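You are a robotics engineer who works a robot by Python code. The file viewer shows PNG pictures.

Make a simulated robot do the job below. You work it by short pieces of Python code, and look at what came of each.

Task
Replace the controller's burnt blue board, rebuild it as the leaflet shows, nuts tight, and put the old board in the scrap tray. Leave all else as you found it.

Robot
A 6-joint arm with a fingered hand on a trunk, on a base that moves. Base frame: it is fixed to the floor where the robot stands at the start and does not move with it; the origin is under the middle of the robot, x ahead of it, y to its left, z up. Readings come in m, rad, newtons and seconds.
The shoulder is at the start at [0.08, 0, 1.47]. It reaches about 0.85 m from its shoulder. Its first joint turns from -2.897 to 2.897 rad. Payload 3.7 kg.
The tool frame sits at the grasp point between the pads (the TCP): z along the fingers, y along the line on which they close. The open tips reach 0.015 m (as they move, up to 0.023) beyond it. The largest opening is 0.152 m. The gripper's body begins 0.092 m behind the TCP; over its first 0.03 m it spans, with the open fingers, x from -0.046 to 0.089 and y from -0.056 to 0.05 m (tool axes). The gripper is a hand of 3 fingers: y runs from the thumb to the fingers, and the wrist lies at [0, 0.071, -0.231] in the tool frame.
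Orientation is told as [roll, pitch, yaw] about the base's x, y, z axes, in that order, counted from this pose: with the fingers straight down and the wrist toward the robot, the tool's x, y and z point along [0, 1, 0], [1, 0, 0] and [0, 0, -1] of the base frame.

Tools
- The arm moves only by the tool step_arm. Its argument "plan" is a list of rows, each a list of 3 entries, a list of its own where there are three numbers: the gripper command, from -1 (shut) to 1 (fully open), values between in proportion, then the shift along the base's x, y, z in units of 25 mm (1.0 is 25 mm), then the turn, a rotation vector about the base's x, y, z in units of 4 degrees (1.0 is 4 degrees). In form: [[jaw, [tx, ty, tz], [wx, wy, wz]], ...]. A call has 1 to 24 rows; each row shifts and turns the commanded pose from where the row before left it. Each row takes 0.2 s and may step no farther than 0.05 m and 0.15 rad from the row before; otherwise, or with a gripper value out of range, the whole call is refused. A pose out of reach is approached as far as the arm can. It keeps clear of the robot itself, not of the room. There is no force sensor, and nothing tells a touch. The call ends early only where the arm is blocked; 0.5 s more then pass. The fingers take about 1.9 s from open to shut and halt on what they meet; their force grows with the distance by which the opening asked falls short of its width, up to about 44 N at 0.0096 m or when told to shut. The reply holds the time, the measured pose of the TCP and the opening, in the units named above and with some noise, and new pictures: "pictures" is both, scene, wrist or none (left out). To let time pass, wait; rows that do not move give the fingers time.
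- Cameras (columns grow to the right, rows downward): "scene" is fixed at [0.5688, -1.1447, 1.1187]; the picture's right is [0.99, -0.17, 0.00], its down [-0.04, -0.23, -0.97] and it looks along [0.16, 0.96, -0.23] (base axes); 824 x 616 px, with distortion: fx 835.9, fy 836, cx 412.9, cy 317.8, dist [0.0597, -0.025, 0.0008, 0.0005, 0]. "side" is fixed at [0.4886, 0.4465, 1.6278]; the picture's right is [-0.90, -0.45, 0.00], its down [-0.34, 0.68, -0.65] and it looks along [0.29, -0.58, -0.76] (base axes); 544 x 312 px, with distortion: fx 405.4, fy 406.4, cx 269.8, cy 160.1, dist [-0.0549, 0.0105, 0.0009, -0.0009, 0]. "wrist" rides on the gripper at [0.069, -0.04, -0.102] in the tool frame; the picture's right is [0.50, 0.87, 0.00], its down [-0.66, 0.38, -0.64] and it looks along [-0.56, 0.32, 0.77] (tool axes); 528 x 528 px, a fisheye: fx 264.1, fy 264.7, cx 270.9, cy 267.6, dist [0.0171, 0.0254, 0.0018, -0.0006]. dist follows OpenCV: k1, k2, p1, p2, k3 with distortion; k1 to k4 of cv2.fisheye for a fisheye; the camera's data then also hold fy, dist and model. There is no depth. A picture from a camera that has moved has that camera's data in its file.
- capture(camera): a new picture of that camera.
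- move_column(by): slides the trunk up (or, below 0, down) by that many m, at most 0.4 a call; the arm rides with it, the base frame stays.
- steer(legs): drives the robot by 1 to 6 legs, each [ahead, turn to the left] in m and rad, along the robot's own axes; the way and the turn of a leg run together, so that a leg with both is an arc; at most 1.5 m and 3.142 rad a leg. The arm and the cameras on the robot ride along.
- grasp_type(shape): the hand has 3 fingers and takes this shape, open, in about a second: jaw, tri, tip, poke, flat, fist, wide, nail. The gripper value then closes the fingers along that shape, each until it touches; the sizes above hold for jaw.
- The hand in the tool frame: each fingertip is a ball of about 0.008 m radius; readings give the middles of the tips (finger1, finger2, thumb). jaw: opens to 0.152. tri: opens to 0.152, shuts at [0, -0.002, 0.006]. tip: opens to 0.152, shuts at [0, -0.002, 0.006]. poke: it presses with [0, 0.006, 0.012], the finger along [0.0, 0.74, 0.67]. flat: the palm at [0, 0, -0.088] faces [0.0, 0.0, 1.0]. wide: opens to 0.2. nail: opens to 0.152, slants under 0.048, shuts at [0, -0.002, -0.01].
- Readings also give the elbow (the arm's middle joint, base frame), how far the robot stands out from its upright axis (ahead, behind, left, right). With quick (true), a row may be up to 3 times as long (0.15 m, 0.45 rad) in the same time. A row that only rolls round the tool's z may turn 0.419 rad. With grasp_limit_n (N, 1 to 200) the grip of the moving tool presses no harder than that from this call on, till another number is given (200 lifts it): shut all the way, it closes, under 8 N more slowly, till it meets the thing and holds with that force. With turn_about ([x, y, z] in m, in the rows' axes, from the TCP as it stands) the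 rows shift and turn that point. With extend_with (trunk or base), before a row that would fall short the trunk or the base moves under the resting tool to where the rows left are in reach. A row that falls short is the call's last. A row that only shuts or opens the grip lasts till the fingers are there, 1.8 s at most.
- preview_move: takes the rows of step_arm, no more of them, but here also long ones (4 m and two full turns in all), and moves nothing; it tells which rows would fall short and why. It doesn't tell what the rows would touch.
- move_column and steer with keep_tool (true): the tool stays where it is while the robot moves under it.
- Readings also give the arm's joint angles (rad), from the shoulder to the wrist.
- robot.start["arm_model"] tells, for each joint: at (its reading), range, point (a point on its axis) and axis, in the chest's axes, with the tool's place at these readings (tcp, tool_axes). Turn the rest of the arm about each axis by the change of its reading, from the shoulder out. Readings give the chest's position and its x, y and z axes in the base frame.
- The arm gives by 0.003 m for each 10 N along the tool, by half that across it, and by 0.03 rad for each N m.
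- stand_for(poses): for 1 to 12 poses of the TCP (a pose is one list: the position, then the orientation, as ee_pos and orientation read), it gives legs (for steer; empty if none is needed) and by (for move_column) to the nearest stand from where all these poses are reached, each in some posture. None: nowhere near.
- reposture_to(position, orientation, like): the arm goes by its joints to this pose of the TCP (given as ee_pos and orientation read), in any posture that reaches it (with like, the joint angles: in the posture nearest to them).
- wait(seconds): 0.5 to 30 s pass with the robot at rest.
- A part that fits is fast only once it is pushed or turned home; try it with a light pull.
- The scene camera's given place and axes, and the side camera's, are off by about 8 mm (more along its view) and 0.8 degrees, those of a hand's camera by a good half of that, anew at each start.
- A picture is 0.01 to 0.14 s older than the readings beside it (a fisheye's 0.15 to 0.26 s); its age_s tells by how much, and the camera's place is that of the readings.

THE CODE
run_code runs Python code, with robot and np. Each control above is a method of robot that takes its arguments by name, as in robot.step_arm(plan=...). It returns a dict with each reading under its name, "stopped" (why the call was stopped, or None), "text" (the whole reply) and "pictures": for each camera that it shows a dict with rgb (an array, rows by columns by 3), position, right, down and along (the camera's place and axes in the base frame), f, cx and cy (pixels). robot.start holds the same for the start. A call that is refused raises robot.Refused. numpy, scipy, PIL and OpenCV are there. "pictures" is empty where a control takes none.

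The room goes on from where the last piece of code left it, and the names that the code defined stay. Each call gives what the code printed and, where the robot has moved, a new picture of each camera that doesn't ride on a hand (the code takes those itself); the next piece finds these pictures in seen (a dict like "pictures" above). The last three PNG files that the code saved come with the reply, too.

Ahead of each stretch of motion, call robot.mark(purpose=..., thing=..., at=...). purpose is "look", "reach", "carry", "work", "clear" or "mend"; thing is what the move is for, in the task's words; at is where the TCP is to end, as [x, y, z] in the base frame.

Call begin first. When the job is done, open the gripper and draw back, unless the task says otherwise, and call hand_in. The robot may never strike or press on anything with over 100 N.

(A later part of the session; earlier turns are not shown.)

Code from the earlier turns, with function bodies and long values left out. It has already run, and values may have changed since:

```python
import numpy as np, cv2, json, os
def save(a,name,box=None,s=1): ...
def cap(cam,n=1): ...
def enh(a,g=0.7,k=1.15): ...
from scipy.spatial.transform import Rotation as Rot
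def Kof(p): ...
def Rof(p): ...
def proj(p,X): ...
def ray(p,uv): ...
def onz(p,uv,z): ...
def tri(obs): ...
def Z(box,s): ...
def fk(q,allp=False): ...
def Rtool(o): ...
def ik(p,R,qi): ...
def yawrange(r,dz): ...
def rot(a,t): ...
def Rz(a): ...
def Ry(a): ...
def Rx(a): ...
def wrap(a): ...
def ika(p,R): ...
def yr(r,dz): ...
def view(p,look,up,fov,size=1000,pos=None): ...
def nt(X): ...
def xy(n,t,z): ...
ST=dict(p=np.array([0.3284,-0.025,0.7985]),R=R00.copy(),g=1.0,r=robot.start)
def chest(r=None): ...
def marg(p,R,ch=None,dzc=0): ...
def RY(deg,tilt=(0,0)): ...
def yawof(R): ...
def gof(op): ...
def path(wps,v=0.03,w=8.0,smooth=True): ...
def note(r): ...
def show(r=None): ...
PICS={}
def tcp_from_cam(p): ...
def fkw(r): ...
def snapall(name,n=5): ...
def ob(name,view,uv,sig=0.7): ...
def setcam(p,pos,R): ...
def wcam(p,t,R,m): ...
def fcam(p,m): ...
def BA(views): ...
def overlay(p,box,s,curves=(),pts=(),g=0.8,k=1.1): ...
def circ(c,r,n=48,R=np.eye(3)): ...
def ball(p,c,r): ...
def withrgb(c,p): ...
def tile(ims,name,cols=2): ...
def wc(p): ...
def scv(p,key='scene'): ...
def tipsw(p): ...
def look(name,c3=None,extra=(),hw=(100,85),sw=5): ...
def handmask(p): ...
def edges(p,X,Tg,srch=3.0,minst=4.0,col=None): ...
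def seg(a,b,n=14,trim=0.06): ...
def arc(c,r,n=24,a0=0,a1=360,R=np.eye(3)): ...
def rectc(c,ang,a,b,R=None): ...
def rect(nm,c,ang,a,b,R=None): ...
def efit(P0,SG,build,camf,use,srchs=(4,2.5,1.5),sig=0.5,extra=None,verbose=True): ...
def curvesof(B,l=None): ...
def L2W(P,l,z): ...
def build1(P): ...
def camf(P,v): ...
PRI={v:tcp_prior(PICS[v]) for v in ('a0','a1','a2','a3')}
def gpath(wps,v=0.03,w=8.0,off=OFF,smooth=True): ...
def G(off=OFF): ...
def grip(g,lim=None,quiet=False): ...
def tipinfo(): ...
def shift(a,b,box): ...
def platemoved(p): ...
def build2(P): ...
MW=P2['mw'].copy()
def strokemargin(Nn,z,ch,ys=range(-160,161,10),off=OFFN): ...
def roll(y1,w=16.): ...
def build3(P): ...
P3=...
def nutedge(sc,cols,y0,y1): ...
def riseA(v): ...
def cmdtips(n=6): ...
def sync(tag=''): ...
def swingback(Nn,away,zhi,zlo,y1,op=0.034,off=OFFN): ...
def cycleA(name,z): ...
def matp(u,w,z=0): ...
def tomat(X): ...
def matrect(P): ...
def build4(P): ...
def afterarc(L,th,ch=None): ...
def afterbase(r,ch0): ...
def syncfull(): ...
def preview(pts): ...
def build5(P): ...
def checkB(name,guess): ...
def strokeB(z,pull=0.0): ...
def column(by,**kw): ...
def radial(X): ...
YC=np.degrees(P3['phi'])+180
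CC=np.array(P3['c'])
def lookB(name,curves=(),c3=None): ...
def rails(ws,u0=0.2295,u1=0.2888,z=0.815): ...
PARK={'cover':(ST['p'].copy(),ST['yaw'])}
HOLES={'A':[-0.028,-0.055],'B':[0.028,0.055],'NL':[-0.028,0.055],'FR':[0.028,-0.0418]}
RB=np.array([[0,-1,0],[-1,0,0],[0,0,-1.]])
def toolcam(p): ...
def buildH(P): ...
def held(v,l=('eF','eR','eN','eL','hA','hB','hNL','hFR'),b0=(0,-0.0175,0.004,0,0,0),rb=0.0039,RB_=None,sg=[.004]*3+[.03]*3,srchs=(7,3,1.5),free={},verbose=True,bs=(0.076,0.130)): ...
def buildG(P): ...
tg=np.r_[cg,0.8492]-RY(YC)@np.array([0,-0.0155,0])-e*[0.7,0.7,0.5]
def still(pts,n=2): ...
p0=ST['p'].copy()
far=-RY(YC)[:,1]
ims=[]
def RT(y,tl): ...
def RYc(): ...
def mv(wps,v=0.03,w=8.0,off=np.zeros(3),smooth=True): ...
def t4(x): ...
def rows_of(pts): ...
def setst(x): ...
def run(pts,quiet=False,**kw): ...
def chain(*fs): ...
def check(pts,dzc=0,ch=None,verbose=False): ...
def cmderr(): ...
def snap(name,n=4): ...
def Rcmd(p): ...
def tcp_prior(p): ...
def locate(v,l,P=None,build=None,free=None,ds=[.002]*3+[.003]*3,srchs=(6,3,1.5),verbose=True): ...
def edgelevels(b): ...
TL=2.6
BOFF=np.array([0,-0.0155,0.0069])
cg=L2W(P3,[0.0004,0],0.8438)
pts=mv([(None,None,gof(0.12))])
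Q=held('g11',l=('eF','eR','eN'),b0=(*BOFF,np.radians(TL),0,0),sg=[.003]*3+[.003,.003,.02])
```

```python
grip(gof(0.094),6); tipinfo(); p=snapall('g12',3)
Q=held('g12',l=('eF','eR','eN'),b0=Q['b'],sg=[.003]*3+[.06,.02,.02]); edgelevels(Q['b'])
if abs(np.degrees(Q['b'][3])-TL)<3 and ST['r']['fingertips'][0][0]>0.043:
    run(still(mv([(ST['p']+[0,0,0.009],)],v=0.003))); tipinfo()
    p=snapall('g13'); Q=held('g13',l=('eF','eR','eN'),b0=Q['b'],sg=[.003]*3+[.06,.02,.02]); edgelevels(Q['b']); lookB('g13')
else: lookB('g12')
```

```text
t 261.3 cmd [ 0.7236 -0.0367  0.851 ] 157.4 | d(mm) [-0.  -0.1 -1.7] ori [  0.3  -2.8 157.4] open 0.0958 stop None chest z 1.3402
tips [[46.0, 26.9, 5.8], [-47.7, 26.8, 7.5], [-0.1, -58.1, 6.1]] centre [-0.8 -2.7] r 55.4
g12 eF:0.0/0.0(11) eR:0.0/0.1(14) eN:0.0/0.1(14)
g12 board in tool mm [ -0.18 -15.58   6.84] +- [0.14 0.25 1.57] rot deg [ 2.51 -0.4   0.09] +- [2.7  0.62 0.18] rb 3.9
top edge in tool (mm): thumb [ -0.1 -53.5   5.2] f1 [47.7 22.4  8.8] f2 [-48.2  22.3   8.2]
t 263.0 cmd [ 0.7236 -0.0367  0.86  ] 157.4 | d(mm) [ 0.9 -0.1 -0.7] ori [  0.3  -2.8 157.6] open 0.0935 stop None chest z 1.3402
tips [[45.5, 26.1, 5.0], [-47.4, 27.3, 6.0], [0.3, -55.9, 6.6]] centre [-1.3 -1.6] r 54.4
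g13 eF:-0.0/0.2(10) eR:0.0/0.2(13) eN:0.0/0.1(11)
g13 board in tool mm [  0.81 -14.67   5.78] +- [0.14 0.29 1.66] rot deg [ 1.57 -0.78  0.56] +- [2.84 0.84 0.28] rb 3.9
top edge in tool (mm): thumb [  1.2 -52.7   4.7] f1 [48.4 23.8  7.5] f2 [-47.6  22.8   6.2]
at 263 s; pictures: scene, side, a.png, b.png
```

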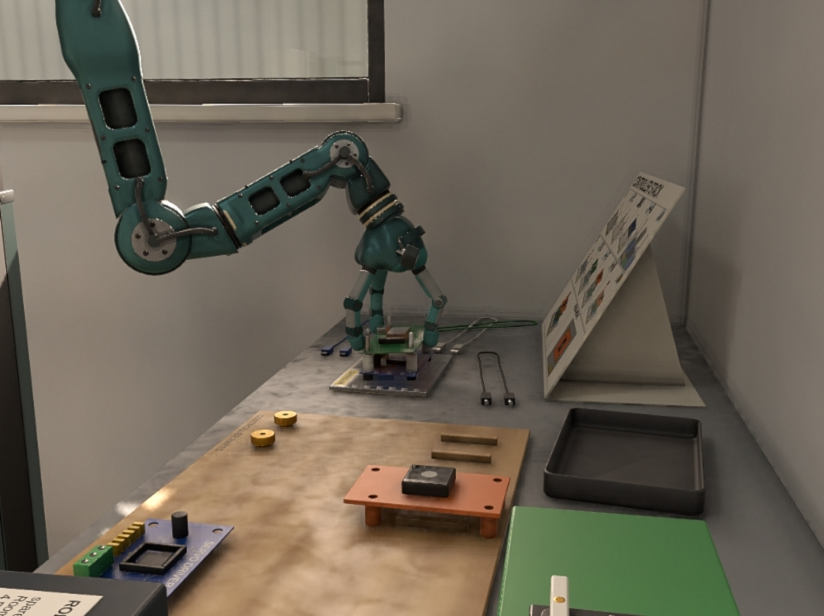

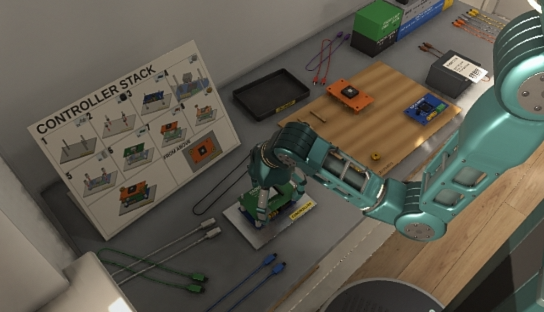

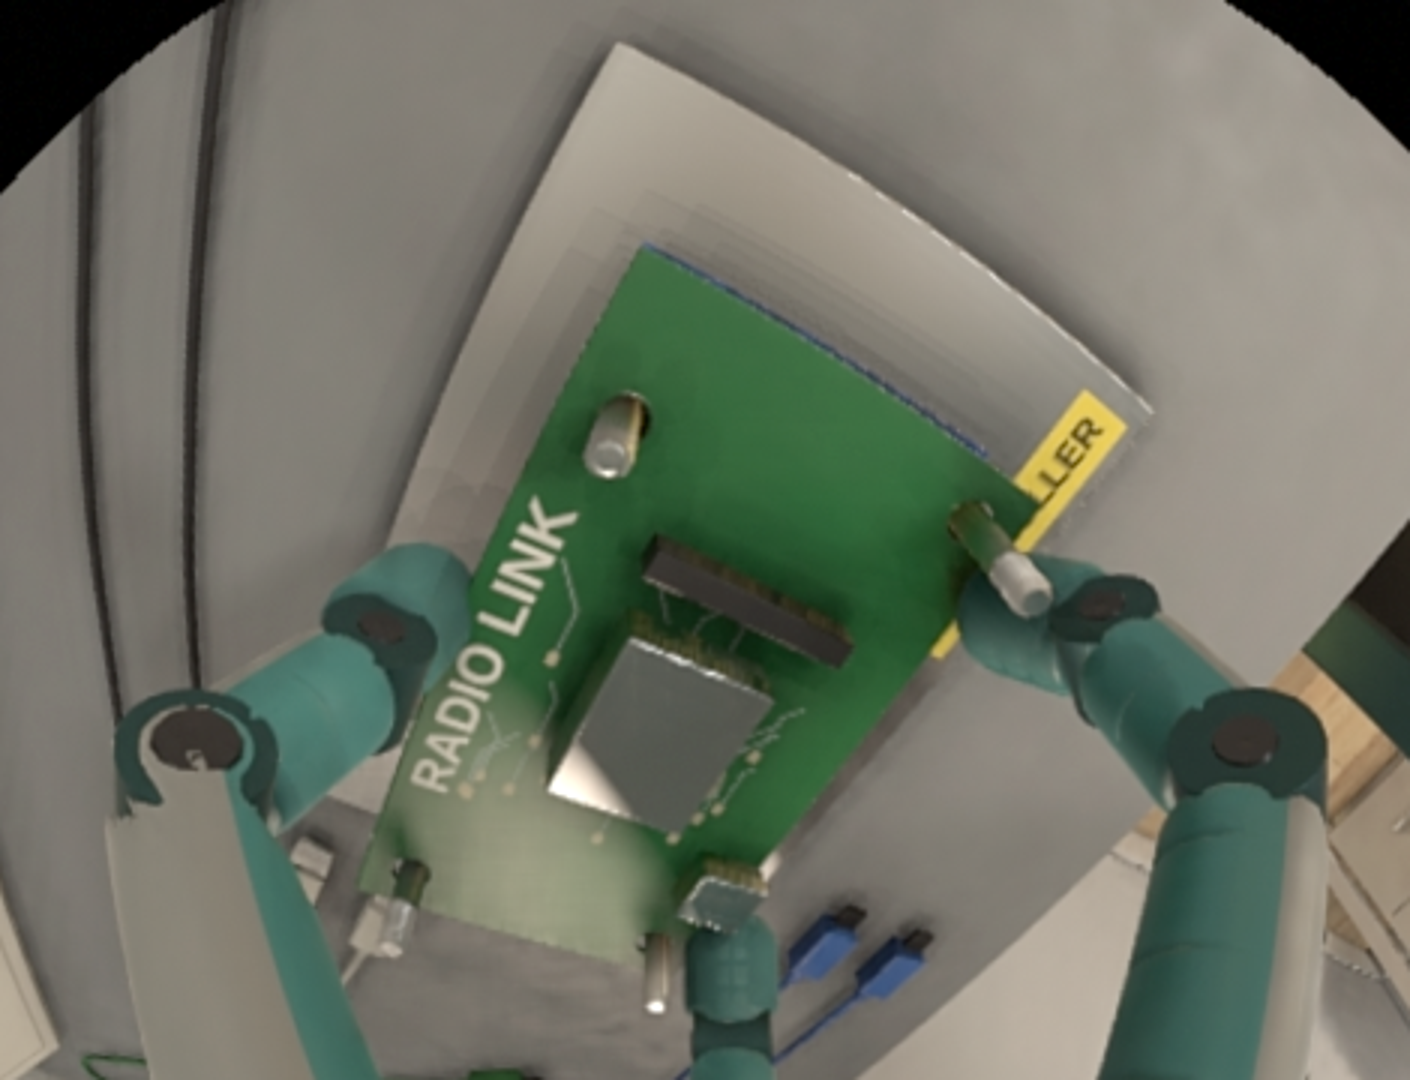

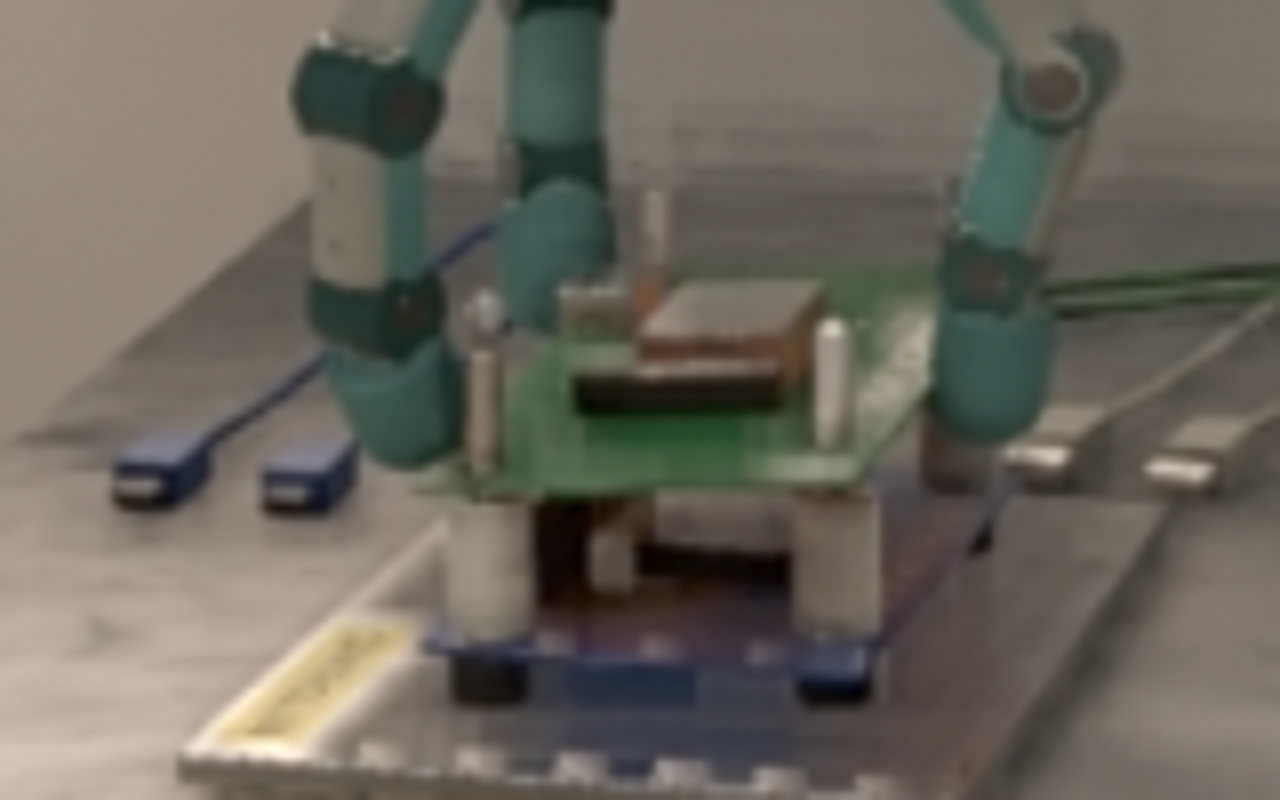

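```python
robot.mark(purpose='mend',thing='green board: grip it again',at=[*tg[:2],0.850])
TL=1.4; BOFF=np.array([0,-0.0155,0.0062])
run(mv([(ST['p']+[0,0,-0.004],None,gof(0.106))],v=0.002),quiet=True); grip(gof(0.119),quiet=True)
run(still(mv([(cg+[0,0,-0.0005],None,None,TL)],v=0.003,off=BOFF),3)); sync()
def preG(name,lv=('eF','eR','eN')):
    p=snapall(name); Q=held(name,l=lv,b0=(*BOFF,np.radians(ST['tilt']),0,0),sg=[.003]*3+[.003,.003,.02]); edgelevels(Q['b']); return Q
Q=preG('g14'); lookB('g14')
Q2,t,R=locate('g14',['pF','pR','lR','lFr','lNr','gF','gR','gN'],P3,buildG,dict(go=0.001,gphi=0.01,zg=0.0005))
```

```text
t 265.8 cmd [ 0.7232 -0.0365  0.8499] 157.4 | d(mm) [0.3 0.3 0.4] ori [  0.6  -1.4 157.4] open 0.1164 stop None chest z 1.3402
g14 eF:0.0/0.1(16) eR:-0.0/0.2(14) eN:0.0/0.4(17)
g14 board in tool mm [ -0.5  -14.98   6.38] +- [0.11 0.1  0.33] rot deg [ 1.4  -0.02  0.12] +- [0.17 0.17 0.16] rb 3.9
top edge in tool (mm): thumb [ -0.4 -53.    5.4] f1 [47.4 23.1  7.3] f2 [-48.6  22.9   7.3]
g14 pF:0.0/0.1(10) pR:-0.2/0.2(14) lR:0.2/0.2(7) lFr:0.2/0.2(5) lNr:0.2/0.2(5) gF:-0.0/0.1(16) gR:0.0/0.2(13) gN:-0.0/0.3(16)
g14 true-cmd mm [-0.37  0.38  0.59] +- [0.24 0.2  0.34] rot deg [-0.34  0.18 -0.05]
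   go [-0.59 -0.31] [0.25 0.21]
   gphi -4.68 [3.37]
   zg 843.81 [0.35]
at 266 s; pictures: scene, side, a.png, b.png
```

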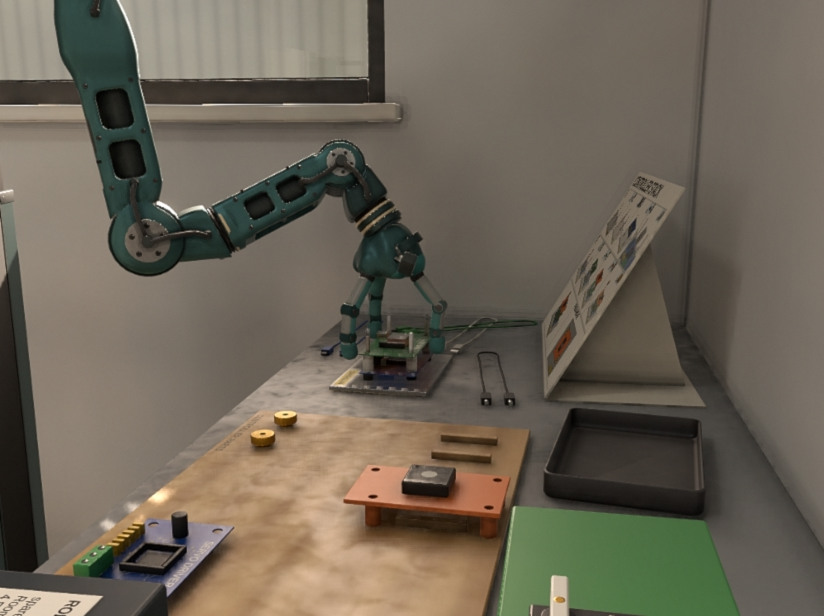

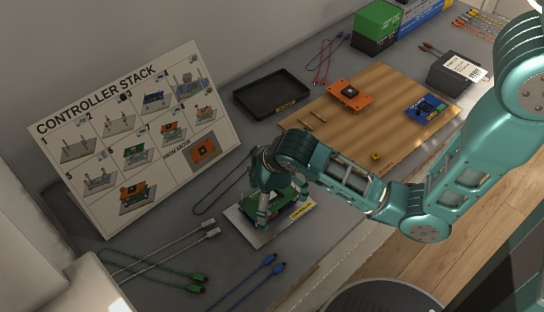

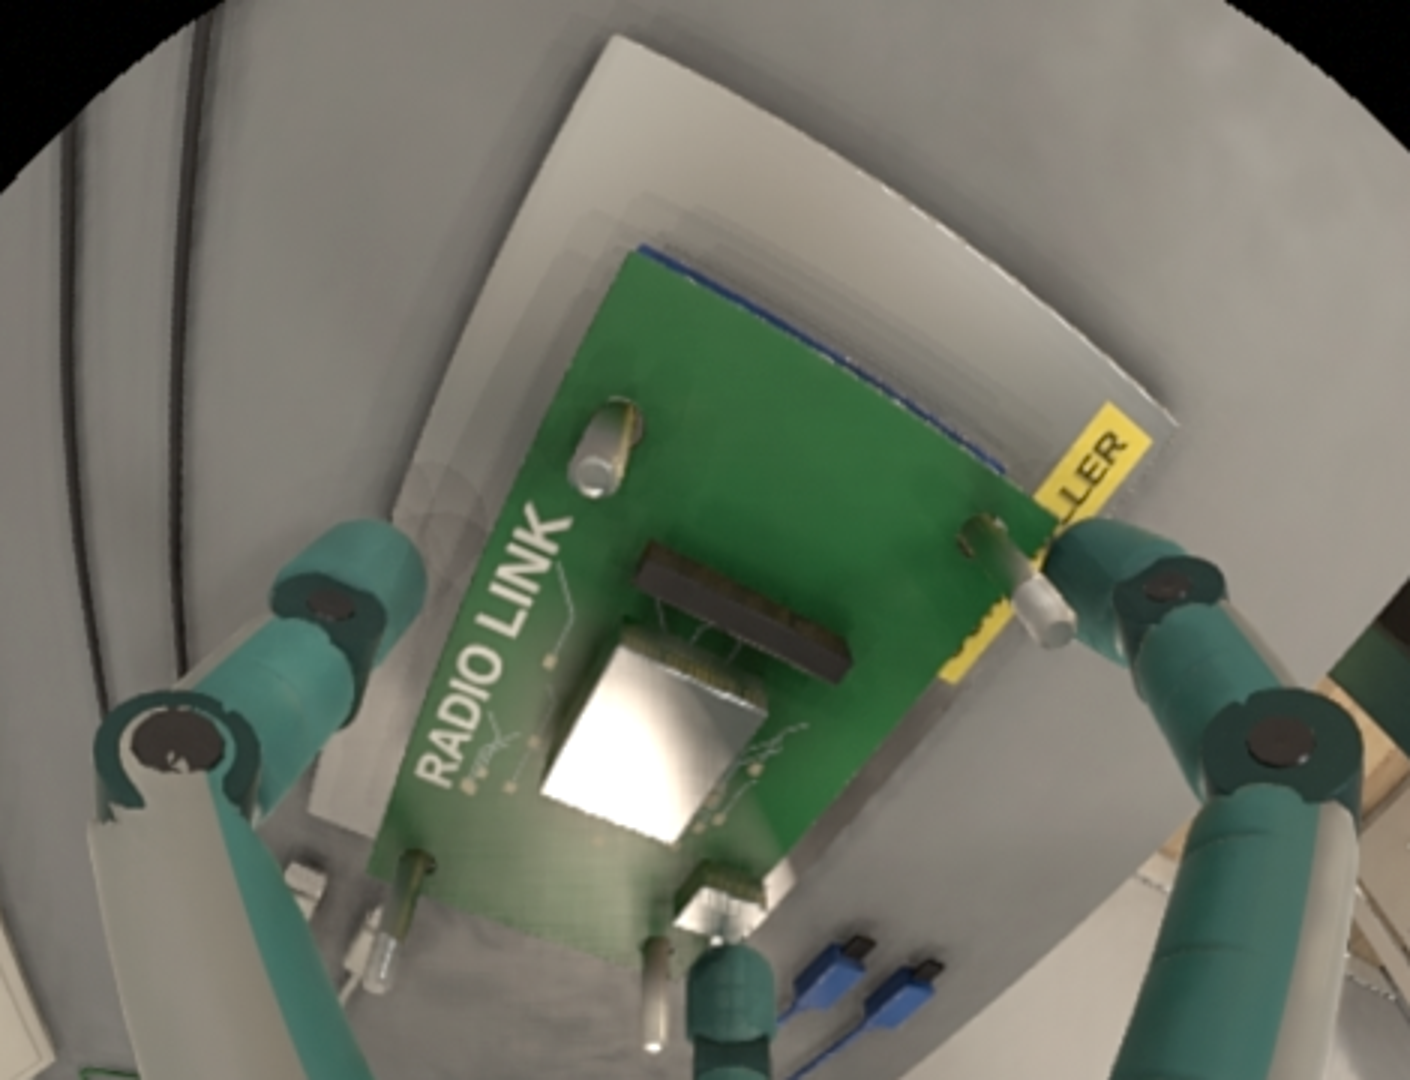

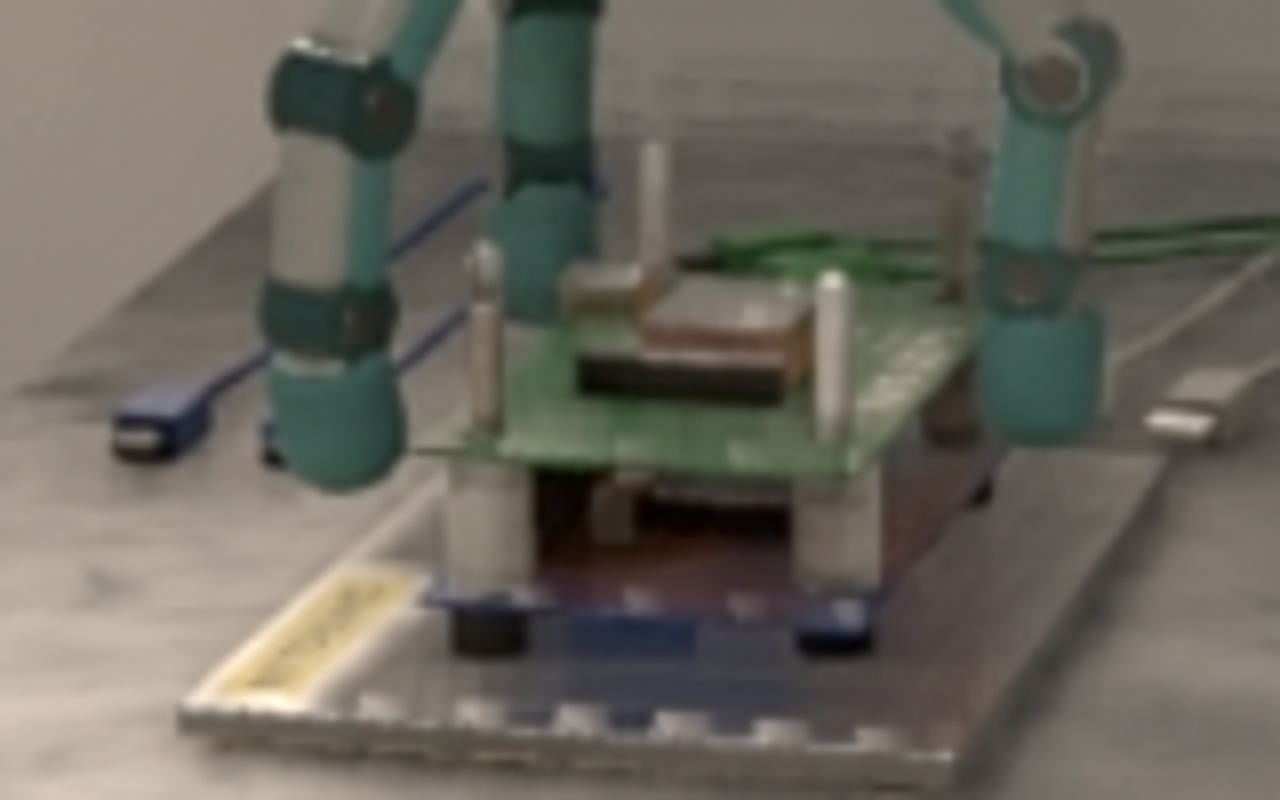

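```python
zb=Z((30,0),3)
def truecam(v): return wcam(PICS[v],*PICS[v]['pose'],MW)
Qg=Q2
SHC=[]
for a,b in (((618,646),(632,503)),((767,713),(738,553)),((675,843),(665,665)),((542,792),(570,622))):
    X=onz(truecam('g14'),zb(*a),0.8438+0.006); X2,e=tri([(truecam('g14'),zb(*a)),(truecam('g0'),zb(*b))])
    print((X-L2W(Qg,Qg['go'],0.8438))@Rz(Qg['phi']+Qg['gphi']),(X2-L2W(Qg,Qg['go'],0.8438))@Rz(Qg['phi']),e); SHC.append((X-L2W(Qg,Qg['go'],0.8438))@Rz(Qg['phi']+Qg['gphi']))
SHC=np.array(SHC)
_bH=buildH
def buildH(P):
    B=_bH(P); R=Rot.from_rotvec(P['b'][3:]).as_matrix()@P['RB']; c=P['b'][:3]
    for i in range(4): B['sh%d'%i]=seg(c+R@SHC[i],c+R@SHC[(i+1)%4],10,0.1)
    return B
LG=('eF','eR','eN','eL','sh0','sh1','sh2','sh3')
Q=held('g14',l=LG,b0=Q['b'],sg=[.003]*3+[.06,.06,.02]); edgelevels(Q['b'])
Qx=held('g13',l=LG,b0=[0,-0.015,0.008,0.09,0.06,0],sg=[.003]*3+[.06,.06,.02]); edgelevels(Qx['b'])
grip(gof(0.094),5); tipinfo(); p=snapall('g15',3)
Q=held('g15',l=LG,b0=Q['b'],sg=[.003]*3+[.06,.06,.02]); edgelevels(Q['b'])
if abs(np.degrees(Q['b'][3])-TL)<2.5 and ST['r']['fingertips'][0][0]>0.043:
    run(still(mv([(ST['p']+[0,0,0.009],)],v=0.003))); tipinfo()
    p=snapall('g16'); Q=held('g16',l=LG,b0=Q['b'],sg=[.003]*3+[.06,.06,.02]); edgelevels(Q['b']); lookB('g16')
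else: lookB('g15')
```

```text
[ 0.0127 -0.0115  0.006 ] [ 0.0142 -0.0162  0.0147] [array([-0.2,  0. ]), array([ 0.1, -0. ])]
[-0.0141 -0.0119  0.006 ] [-0.0099 -0.0176  0.0164] [array([ 0.2, -0.1]), array([-0.2,  0. ])]
[-0.0145  0.021   0.006 ] [-0.0105  0.0148  0.014 ] [array([-1.4,  0.2]), array([ 1. , -0.1])]
[0.0121 0.0216 0.006 ] [0.0135 0.0166 0.012 ] [array([-0.7, -0. ]), array([0.5, 0.1])]
g14 eF:-0.1/0.2(16) eR:0.0/0.2(13) eN:0.0/0.5(16) eL:0.1/0.1(10) sh0:-0.3/0.4(10) sh1:0.6/0.6(10) sh2:-0.1/0.1(10) sh3:0.0/0.3(10)
g14 board in tool mm [  0.39 -15.13   6.28] +- [0.11 0.09 0.22] rot deg [ 1.04 -1.75  0.4 ] +- [0.45 0.24 0.19] rb 3.9
top edge in tool (mm): thumb [  0.7 -53.1   5.6] f1 [48.1 23.2  8.4] f2 [-47.9  22.5   5.5]
g13 eF:0.0/0.2(10) eR:0.0/0.2(12) eN:-0.1/0.3(12) eL:-0.8/0.8(2) sh0:-0.1/0.2(10) sh1:-0.7/0.7(10) sh2:-0.1/0.2(10) sh3:-0.1/0.2(10)
g13 board in tool mm [  0.7  -14.95   8.06] +- [0.12 0.1  0.25] rot deg [ 6.95 -2.43  0.71] +- [0.44 0.47 0.18] rb 3.9
top edge in tool (mm): thumb [  1.3 -52.7   3.5] f1 [48.1 23.2 14.7] f2 [-47.8  22.3  10.6]
t 267.3 cmd [ 0.7232 -0.0365  0.8499] 157.4 | d(mm) [-1.   0.3 -0.7] ori [  0.6  -1.5 157.5] open 0.0946 stop None chest z 1.3402
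tips [[45.3, 26.0, 6.5], [-45.7, 25.9, 6.7], [0.4, -61.5, 6.3]] centre [-0.2 -5.9] r 55.6
g15 eF:-0.2/0.2(11) eR:-0.0/0.1(13) eN:0.0/0.4(13) eL:0.0/0.3(9) sh0:-0.2/0.3(10) sh1:0.6/0.6(10) sh2:-0.1/0.1(10) sh3:0.0/0.3(10)
g15 board in tool mm [  0.35 -17.33   5.97] +- [0.1  0.1  0.22] rot deg [ 0.64 -1.97  0.21] +- [0.5  0.28 0.19] rb 3.9
top edge in tool (mm): thumb [  0.5 -55.3   5.6] f1 [48.2 20.8  8. ] f2 [-47.8  20.5   4.7]
t 269.0 cmd [ 0.7232 -0.0365  0.8589] 157.4 | d(mm) [-1.1  0.6  0.7] ori [  0.5  -1.5 157.5] open 0.0938 stop None chest z 1.34
tips [[45.3, 26.0, 6.5], [-45.7, 25.9, 6.7], [0.4, -61.5, 6.3]] centre [-0.2 -5.9] r 55.6
g16 eF:-0.2/0.2(11) eR:-0.0/0.1(12) eN:0.1/0.3(14) eL:0.1/0.8(9) sh0:-0.4/0.4(10) sh1:0.5/0.6(10) sh2:-0.2/0.2(10) sh3:0.0/0.3(10)
g16 board in tool mm [  0.28 -17.15   5.95] +- [0.11 0.1  0.23] rot deg [ 1.44 -1.7   0.3 ] +- [0.49 0.32 0.18] rb 3.9
top edge in tool (mm): thumb [  0.5 -55.1   5. ] f1 [48.1 21.1  8.3] f2 [-47.9  20.6   5.5]
at 269 s; pictures: scene, side, a.png, b.png
```

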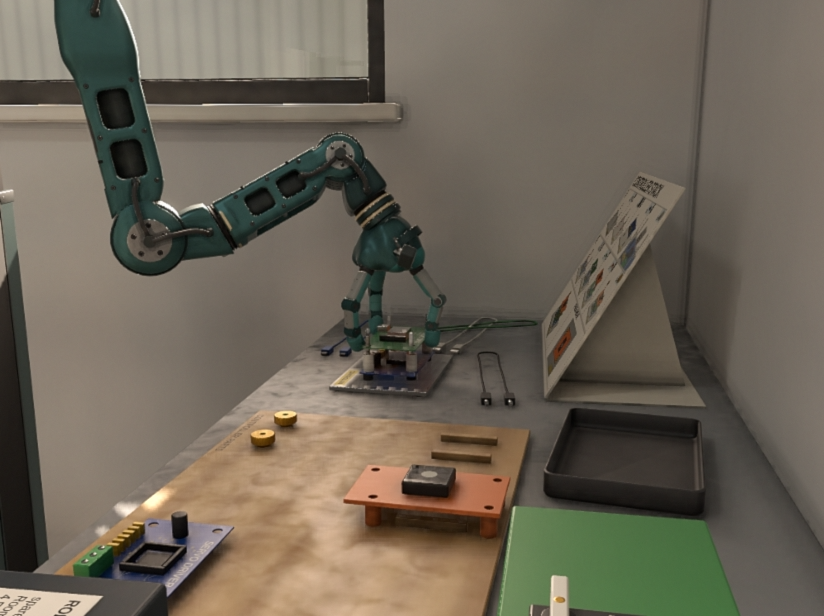

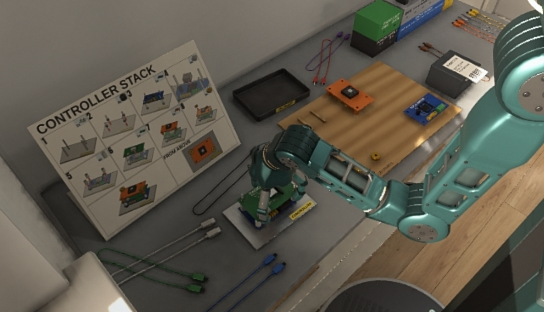

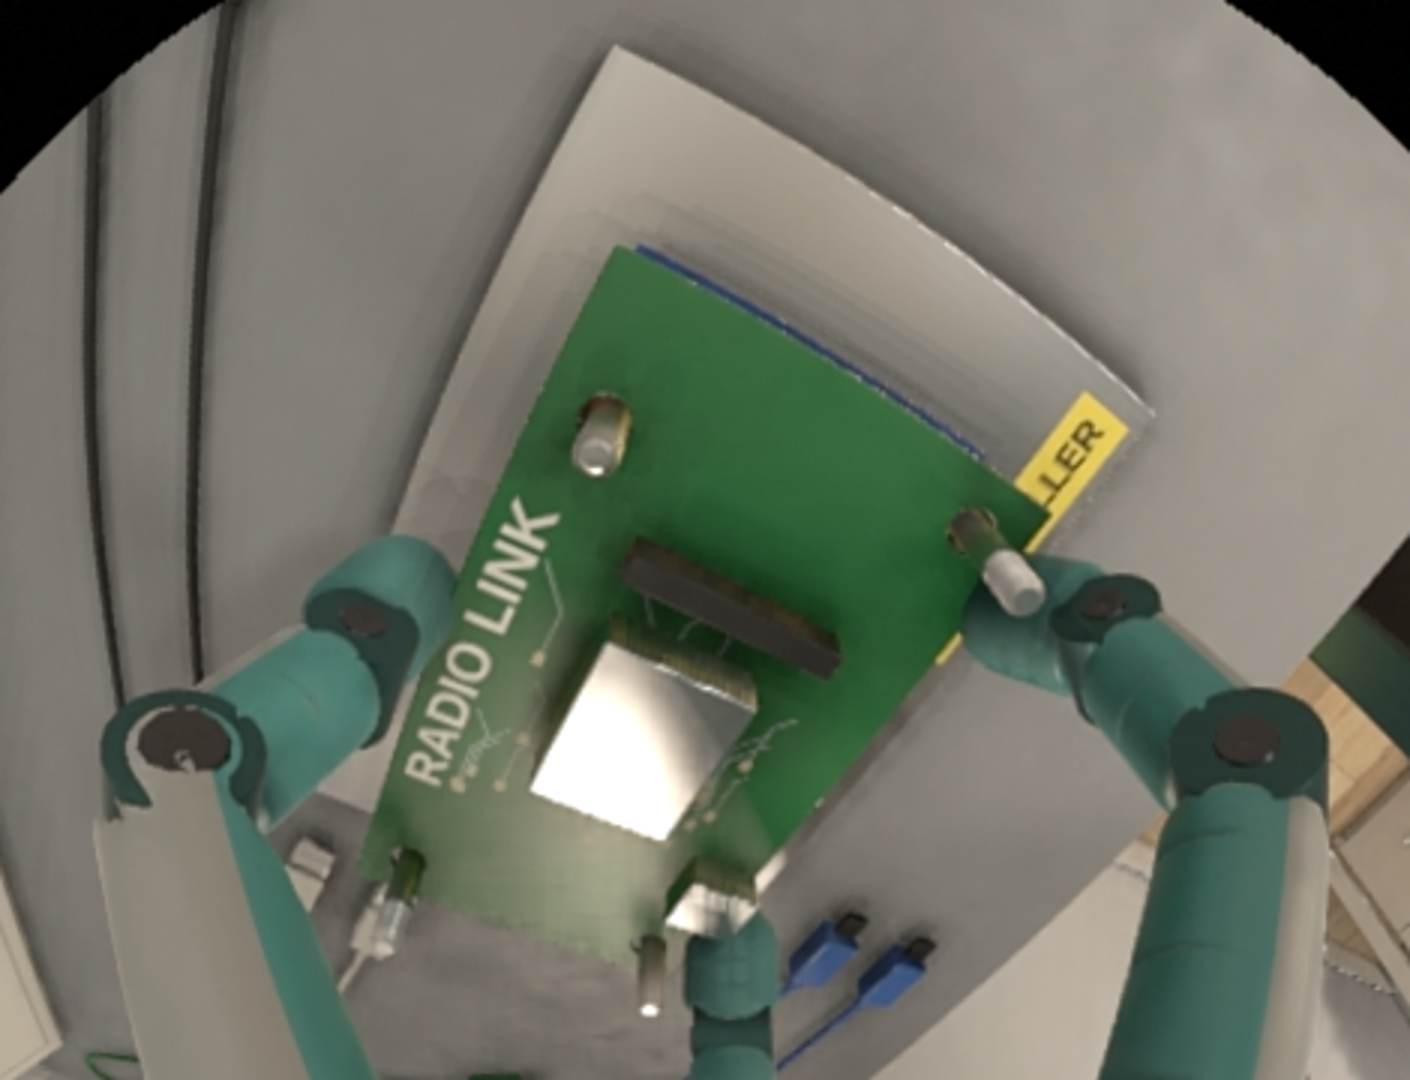

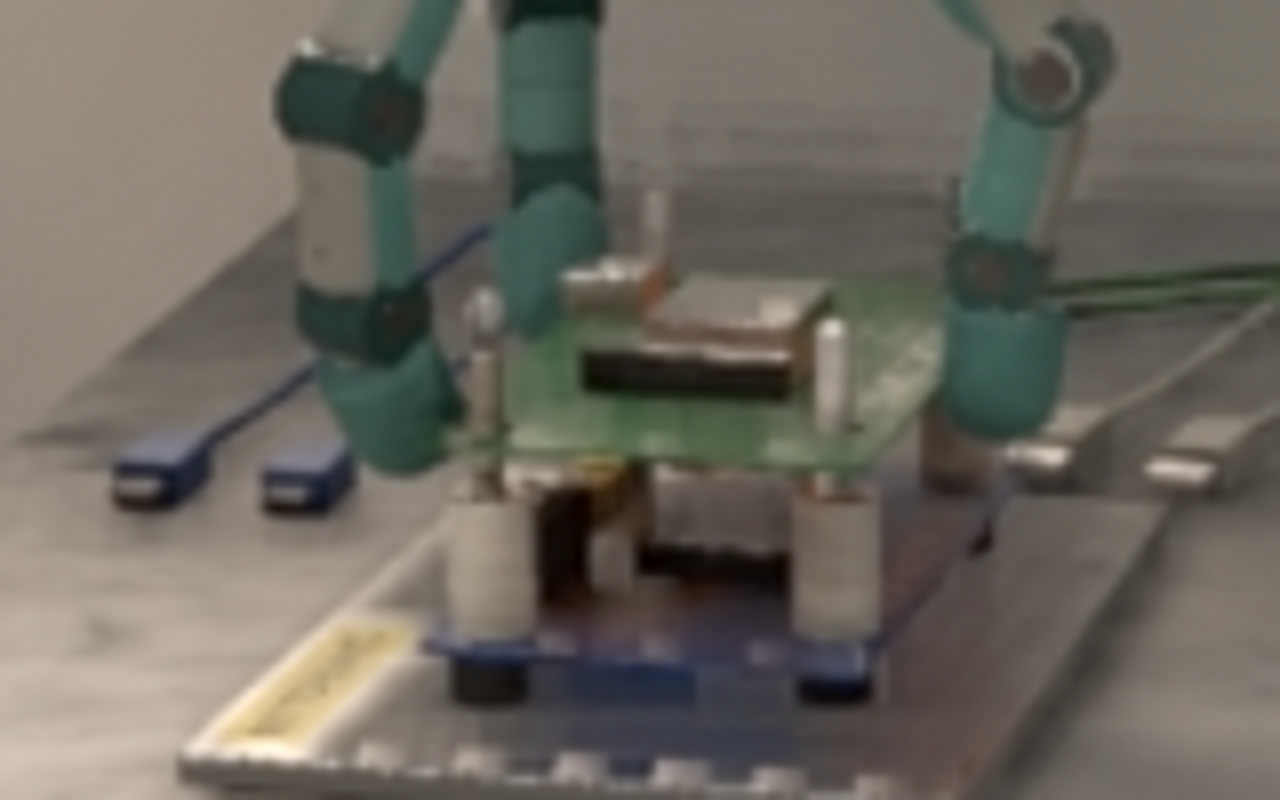

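```python
import inspect
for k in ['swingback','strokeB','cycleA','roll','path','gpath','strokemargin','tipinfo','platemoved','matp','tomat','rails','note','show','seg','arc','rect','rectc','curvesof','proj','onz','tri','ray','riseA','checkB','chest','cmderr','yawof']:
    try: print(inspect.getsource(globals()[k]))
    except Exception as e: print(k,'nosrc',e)
print(P3); print(HOLES); print(PARK); print(list(PICS.keys()))
v=snapall('g9')
print(type(v), PICS['g9'].keys())
```

```text
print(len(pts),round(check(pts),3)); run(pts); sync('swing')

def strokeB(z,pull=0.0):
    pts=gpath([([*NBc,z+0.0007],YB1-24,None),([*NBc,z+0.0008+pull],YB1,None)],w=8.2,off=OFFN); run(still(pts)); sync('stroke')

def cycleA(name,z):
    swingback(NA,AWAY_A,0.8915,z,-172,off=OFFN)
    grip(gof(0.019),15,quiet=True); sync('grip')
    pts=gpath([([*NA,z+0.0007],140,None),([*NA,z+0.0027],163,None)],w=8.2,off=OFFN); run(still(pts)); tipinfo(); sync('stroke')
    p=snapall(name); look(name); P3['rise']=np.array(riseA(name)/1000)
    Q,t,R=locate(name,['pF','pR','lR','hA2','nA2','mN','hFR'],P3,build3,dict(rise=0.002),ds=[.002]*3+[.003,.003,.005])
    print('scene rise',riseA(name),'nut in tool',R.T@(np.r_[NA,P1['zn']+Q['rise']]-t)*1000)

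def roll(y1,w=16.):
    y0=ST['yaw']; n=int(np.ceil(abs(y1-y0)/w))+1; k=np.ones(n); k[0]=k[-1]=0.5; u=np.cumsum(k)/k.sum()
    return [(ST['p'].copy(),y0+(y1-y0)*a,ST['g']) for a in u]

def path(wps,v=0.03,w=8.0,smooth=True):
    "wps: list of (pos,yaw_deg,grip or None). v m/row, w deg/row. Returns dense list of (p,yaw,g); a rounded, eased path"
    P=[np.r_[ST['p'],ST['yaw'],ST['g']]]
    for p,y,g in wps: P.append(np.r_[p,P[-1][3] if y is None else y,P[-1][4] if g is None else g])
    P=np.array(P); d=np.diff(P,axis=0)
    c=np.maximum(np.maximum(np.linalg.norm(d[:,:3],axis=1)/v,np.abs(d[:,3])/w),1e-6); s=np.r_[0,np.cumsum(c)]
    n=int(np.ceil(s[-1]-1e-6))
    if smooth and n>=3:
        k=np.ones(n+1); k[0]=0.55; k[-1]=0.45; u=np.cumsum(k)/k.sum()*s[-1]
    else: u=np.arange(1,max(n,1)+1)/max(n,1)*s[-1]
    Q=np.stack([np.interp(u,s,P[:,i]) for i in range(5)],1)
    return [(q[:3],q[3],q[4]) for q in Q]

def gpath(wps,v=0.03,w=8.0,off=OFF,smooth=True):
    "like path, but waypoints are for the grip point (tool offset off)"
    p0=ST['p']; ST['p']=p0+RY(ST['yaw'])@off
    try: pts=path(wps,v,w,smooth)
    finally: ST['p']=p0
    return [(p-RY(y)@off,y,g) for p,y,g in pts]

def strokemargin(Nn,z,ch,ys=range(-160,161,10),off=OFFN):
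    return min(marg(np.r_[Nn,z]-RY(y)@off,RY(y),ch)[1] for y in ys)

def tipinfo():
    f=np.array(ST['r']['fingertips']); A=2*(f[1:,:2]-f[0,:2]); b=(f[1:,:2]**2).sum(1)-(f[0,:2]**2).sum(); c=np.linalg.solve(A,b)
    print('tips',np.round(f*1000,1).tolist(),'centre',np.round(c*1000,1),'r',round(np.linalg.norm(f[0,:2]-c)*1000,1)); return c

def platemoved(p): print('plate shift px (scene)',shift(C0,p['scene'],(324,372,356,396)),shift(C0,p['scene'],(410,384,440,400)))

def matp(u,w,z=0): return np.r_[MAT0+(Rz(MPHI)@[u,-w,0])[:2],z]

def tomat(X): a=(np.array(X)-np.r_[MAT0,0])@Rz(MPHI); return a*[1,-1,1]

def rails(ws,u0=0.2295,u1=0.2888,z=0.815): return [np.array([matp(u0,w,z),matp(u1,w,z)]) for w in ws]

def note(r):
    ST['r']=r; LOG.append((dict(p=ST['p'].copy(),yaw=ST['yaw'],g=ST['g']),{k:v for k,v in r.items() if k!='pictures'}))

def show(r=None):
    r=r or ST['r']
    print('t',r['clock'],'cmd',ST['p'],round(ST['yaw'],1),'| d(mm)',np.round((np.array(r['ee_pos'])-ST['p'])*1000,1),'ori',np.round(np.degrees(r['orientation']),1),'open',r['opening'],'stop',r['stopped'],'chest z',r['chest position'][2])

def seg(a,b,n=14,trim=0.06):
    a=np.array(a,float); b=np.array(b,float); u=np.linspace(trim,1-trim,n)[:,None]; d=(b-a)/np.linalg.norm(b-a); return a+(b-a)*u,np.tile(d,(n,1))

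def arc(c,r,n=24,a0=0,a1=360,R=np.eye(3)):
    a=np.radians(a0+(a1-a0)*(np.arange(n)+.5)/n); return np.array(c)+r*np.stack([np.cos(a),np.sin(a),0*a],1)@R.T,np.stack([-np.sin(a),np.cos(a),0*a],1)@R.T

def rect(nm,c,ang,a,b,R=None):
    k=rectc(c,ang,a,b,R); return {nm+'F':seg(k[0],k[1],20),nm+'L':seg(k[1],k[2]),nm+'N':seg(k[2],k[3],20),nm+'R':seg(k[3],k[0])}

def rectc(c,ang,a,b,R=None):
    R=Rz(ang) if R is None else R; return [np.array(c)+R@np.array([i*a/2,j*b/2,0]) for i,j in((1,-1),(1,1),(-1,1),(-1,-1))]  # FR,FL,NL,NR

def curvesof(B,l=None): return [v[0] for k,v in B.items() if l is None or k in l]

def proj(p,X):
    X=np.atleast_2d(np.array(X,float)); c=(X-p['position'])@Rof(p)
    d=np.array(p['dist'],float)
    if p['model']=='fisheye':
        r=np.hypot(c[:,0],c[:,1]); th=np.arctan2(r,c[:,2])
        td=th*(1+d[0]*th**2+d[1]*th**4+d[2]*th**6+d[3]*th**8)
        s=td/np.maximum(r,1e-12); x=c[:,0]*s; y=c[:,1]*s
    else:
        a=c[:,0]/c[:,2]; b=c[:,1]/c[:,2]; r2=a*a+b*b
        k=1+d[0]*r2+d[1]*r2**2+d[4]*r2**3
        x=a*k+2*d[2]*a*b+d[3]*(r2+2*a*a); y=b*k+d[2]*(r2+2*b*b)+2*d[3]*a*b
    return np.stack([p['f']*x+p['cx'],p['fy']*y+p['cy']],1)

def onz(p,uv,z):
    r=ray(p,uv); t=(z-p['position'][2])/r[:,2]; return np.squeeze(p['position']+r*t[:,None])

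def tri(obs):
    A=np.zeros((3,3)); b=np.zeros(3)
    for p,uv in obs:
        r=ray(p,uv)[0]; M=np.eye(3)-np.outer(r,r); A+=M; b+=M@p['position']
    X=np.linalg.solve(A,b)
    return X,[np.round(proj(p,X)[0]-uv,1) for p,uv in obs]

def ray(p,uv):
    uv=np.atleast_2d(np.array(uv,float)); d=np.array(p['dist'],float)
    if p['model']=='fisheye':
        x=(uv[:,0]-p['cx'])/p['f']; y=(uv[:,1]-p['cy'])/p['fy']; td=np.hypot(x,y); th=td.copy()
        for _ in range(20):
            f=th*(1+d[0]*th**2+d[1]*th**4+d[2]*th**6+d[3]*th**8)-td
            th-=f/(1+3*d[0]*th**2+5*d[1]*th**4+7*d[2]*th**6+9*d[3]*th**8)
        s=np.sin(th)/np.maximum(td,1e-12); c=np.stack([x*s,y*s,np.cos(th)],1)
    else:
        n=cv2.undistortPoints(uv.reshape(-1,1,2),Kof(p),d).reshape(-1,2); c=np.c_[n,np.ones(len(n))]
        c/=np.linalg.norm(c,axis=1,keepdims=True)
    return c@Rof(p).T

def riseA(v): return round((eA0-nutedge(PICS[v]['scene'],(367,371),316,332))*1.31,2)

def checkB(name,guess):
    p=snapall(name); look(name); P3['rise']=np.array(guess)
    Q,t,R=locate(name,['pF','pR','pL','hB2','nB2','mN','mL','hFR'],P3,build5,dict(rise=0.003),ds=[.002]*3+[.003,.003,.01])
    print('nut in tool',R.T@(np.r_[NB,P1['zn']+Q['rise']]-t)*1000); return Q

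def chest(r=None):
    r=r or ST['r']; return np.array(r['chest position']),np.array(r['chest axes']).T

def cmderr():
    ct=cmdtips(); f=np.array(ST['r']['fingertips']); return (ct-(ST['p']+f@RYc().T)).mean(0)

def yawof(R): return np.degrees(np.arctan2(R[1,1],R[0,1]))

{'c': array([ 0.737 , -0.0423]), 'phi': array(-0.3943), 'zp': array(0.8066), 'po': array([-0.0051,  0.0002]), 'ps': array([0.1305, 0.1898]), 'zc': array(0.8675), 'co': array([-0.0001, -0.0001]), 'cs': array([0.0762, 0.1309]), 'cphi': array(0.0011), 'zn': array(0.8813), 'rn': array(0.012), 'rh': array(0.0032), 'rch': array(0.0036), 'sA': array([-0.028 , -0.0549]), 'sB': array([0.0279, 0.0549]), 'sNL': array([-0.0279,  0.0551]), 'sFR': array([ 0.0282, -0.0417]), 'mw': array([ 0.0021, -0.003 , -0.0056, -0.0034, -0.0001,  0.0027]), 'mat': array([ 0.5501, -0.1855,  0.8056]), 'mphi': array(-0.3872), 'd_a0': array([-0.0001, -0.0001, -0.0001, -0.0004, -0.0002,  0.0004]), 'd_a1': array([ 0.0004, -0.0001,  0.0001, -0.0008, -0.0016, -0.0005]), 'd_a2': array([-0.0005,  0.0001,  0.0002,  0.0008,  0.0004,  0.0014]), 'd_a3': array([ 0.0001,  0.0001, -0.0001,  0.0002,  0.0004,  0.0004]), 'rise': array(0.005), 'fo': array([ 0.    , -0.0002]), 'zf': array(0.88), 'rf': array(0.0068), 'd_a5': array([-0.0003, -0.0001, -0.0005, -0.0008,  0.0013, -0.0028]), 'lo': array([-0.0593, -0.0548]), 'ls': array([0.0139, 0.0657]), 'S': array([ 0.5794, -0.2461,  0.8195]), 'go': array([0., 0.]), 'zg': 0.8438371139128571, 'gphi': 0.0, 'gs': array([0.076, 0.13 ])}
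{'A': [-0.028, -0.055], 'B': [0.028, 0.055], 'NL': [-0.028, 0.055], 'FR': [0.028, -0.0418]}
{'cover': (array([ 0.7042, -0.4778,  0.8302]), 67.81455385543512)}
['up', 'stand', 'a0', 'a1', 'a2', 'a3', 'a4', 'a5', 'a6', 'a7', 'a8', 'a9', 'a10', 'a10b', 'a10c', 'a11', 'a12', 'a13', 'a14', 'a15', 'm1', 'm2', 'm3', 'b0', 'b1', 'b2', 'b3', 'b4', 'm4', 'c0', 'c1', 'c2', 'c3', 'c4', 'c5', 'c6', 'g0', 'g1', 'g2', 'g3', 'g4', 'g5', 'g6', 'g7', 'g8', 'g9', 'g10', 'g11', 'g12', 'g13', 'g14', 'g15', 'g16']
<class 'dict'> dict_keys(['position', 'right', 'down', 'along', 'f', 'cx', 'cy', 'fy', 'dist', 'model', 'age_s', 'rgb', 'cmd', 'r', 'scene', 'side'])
at 269 s; pictures: none, as the robot has not moved
```

```python
p=snapall('g17'); look('g17')
```

```text
at 269 s; pictures: a.png, b.png
```

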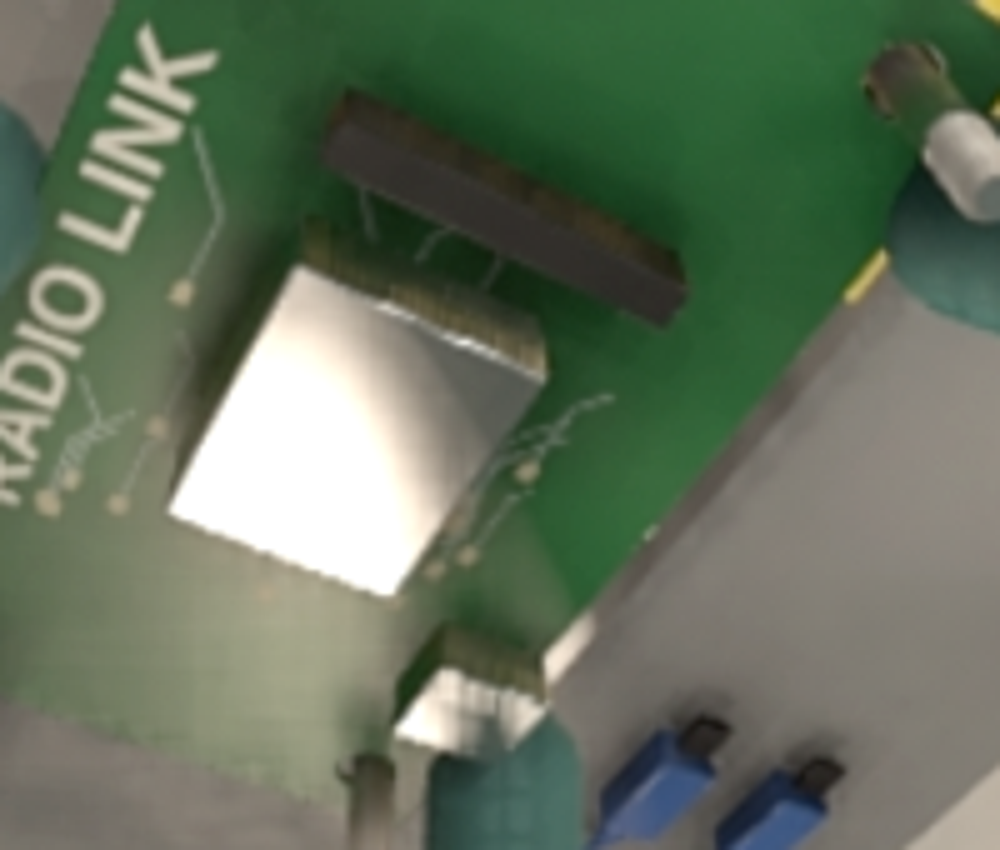

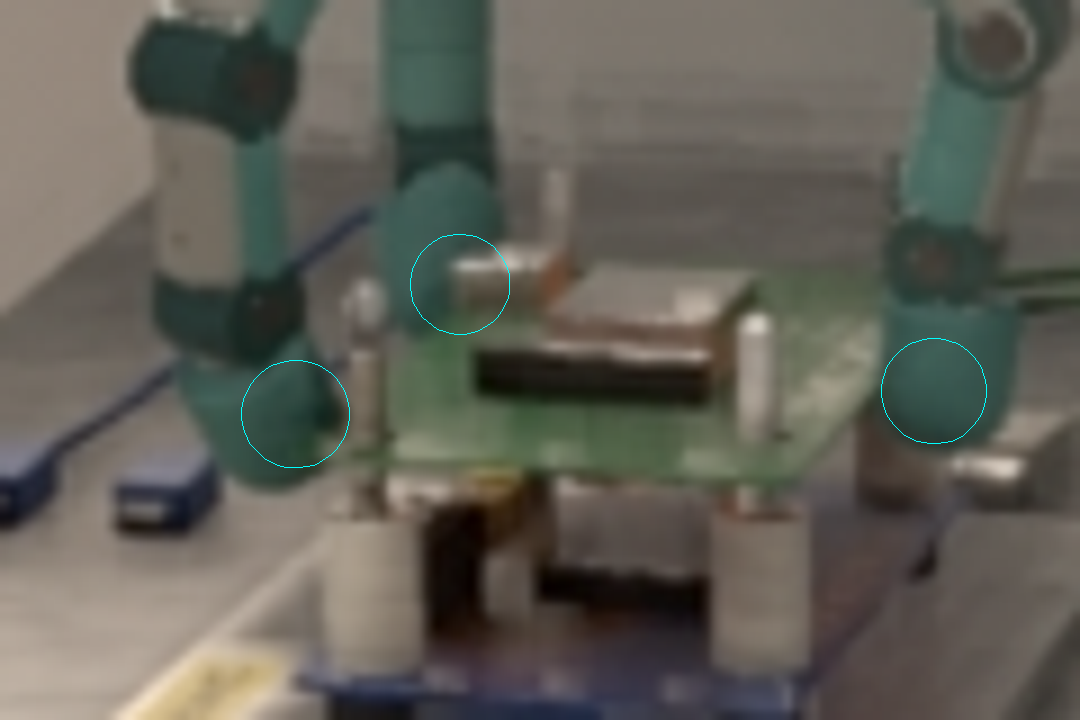

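```python
Qh=held('g17',l=('eF','eR','eN','eL','hFR'),b0=(0,-0.0172,0.006,np.radians(1.4),0,0),sg=[.002]*3+[.01,.01,.02]); edgelevels(Qh['b'])
Q,t,R=locate('g17',['pF','pR','pN','lR','lN','mN','mL'],P3,build3,ds=[.002]*3+[.003,.003,.005])
bc=t+R@Qh['b'][:3]; print('board centre world',bc,'rel CC (local)',np.round((bc-np.r_[P3['c'],0])@Rz(P3['phi'])*1000,2))
p=PICS['g17']
overlay(wc(p),(0,0,528,400),2,[]).save('a.png')
```

```text
g17 eF:0.0/0.1(12) eR:-0.1/0.2(14) eN:-0.1/0.1(14) eL:0.3/0.6(8) hFR:-0.1/0.4(19)
g17 board in tool mm [ -0.66 -17.01   6.37] +- [0.11 0.12 0.31] rot deg [ 1.34 -0.69  0.13] +- [0.45 0.27 0.16] rb 3.56
top edge in tool (mm): thumb [ -0.6 -55.    5.5] f1 [47.2 21.1  7.8] f2 [-48.7  20.9   6.7]
g17 pF:0.0/0.1(11) pR:-0.1/0.1(14) pN:-0.1/0.3(15) lR:0.2/0.2(7) lN:1.2/1.2(14)
g17 true-cmd mm [-1.43  0.34  1.78] +- [0.26 0.24 0.36] rot deg [-0.3   0.19 -0.01]
board centre world [ 0.7376 -0.0421  0.8538] rel CC (local) [  0.44   0.38 853.84]
at 269 s; pictures: a.png
```

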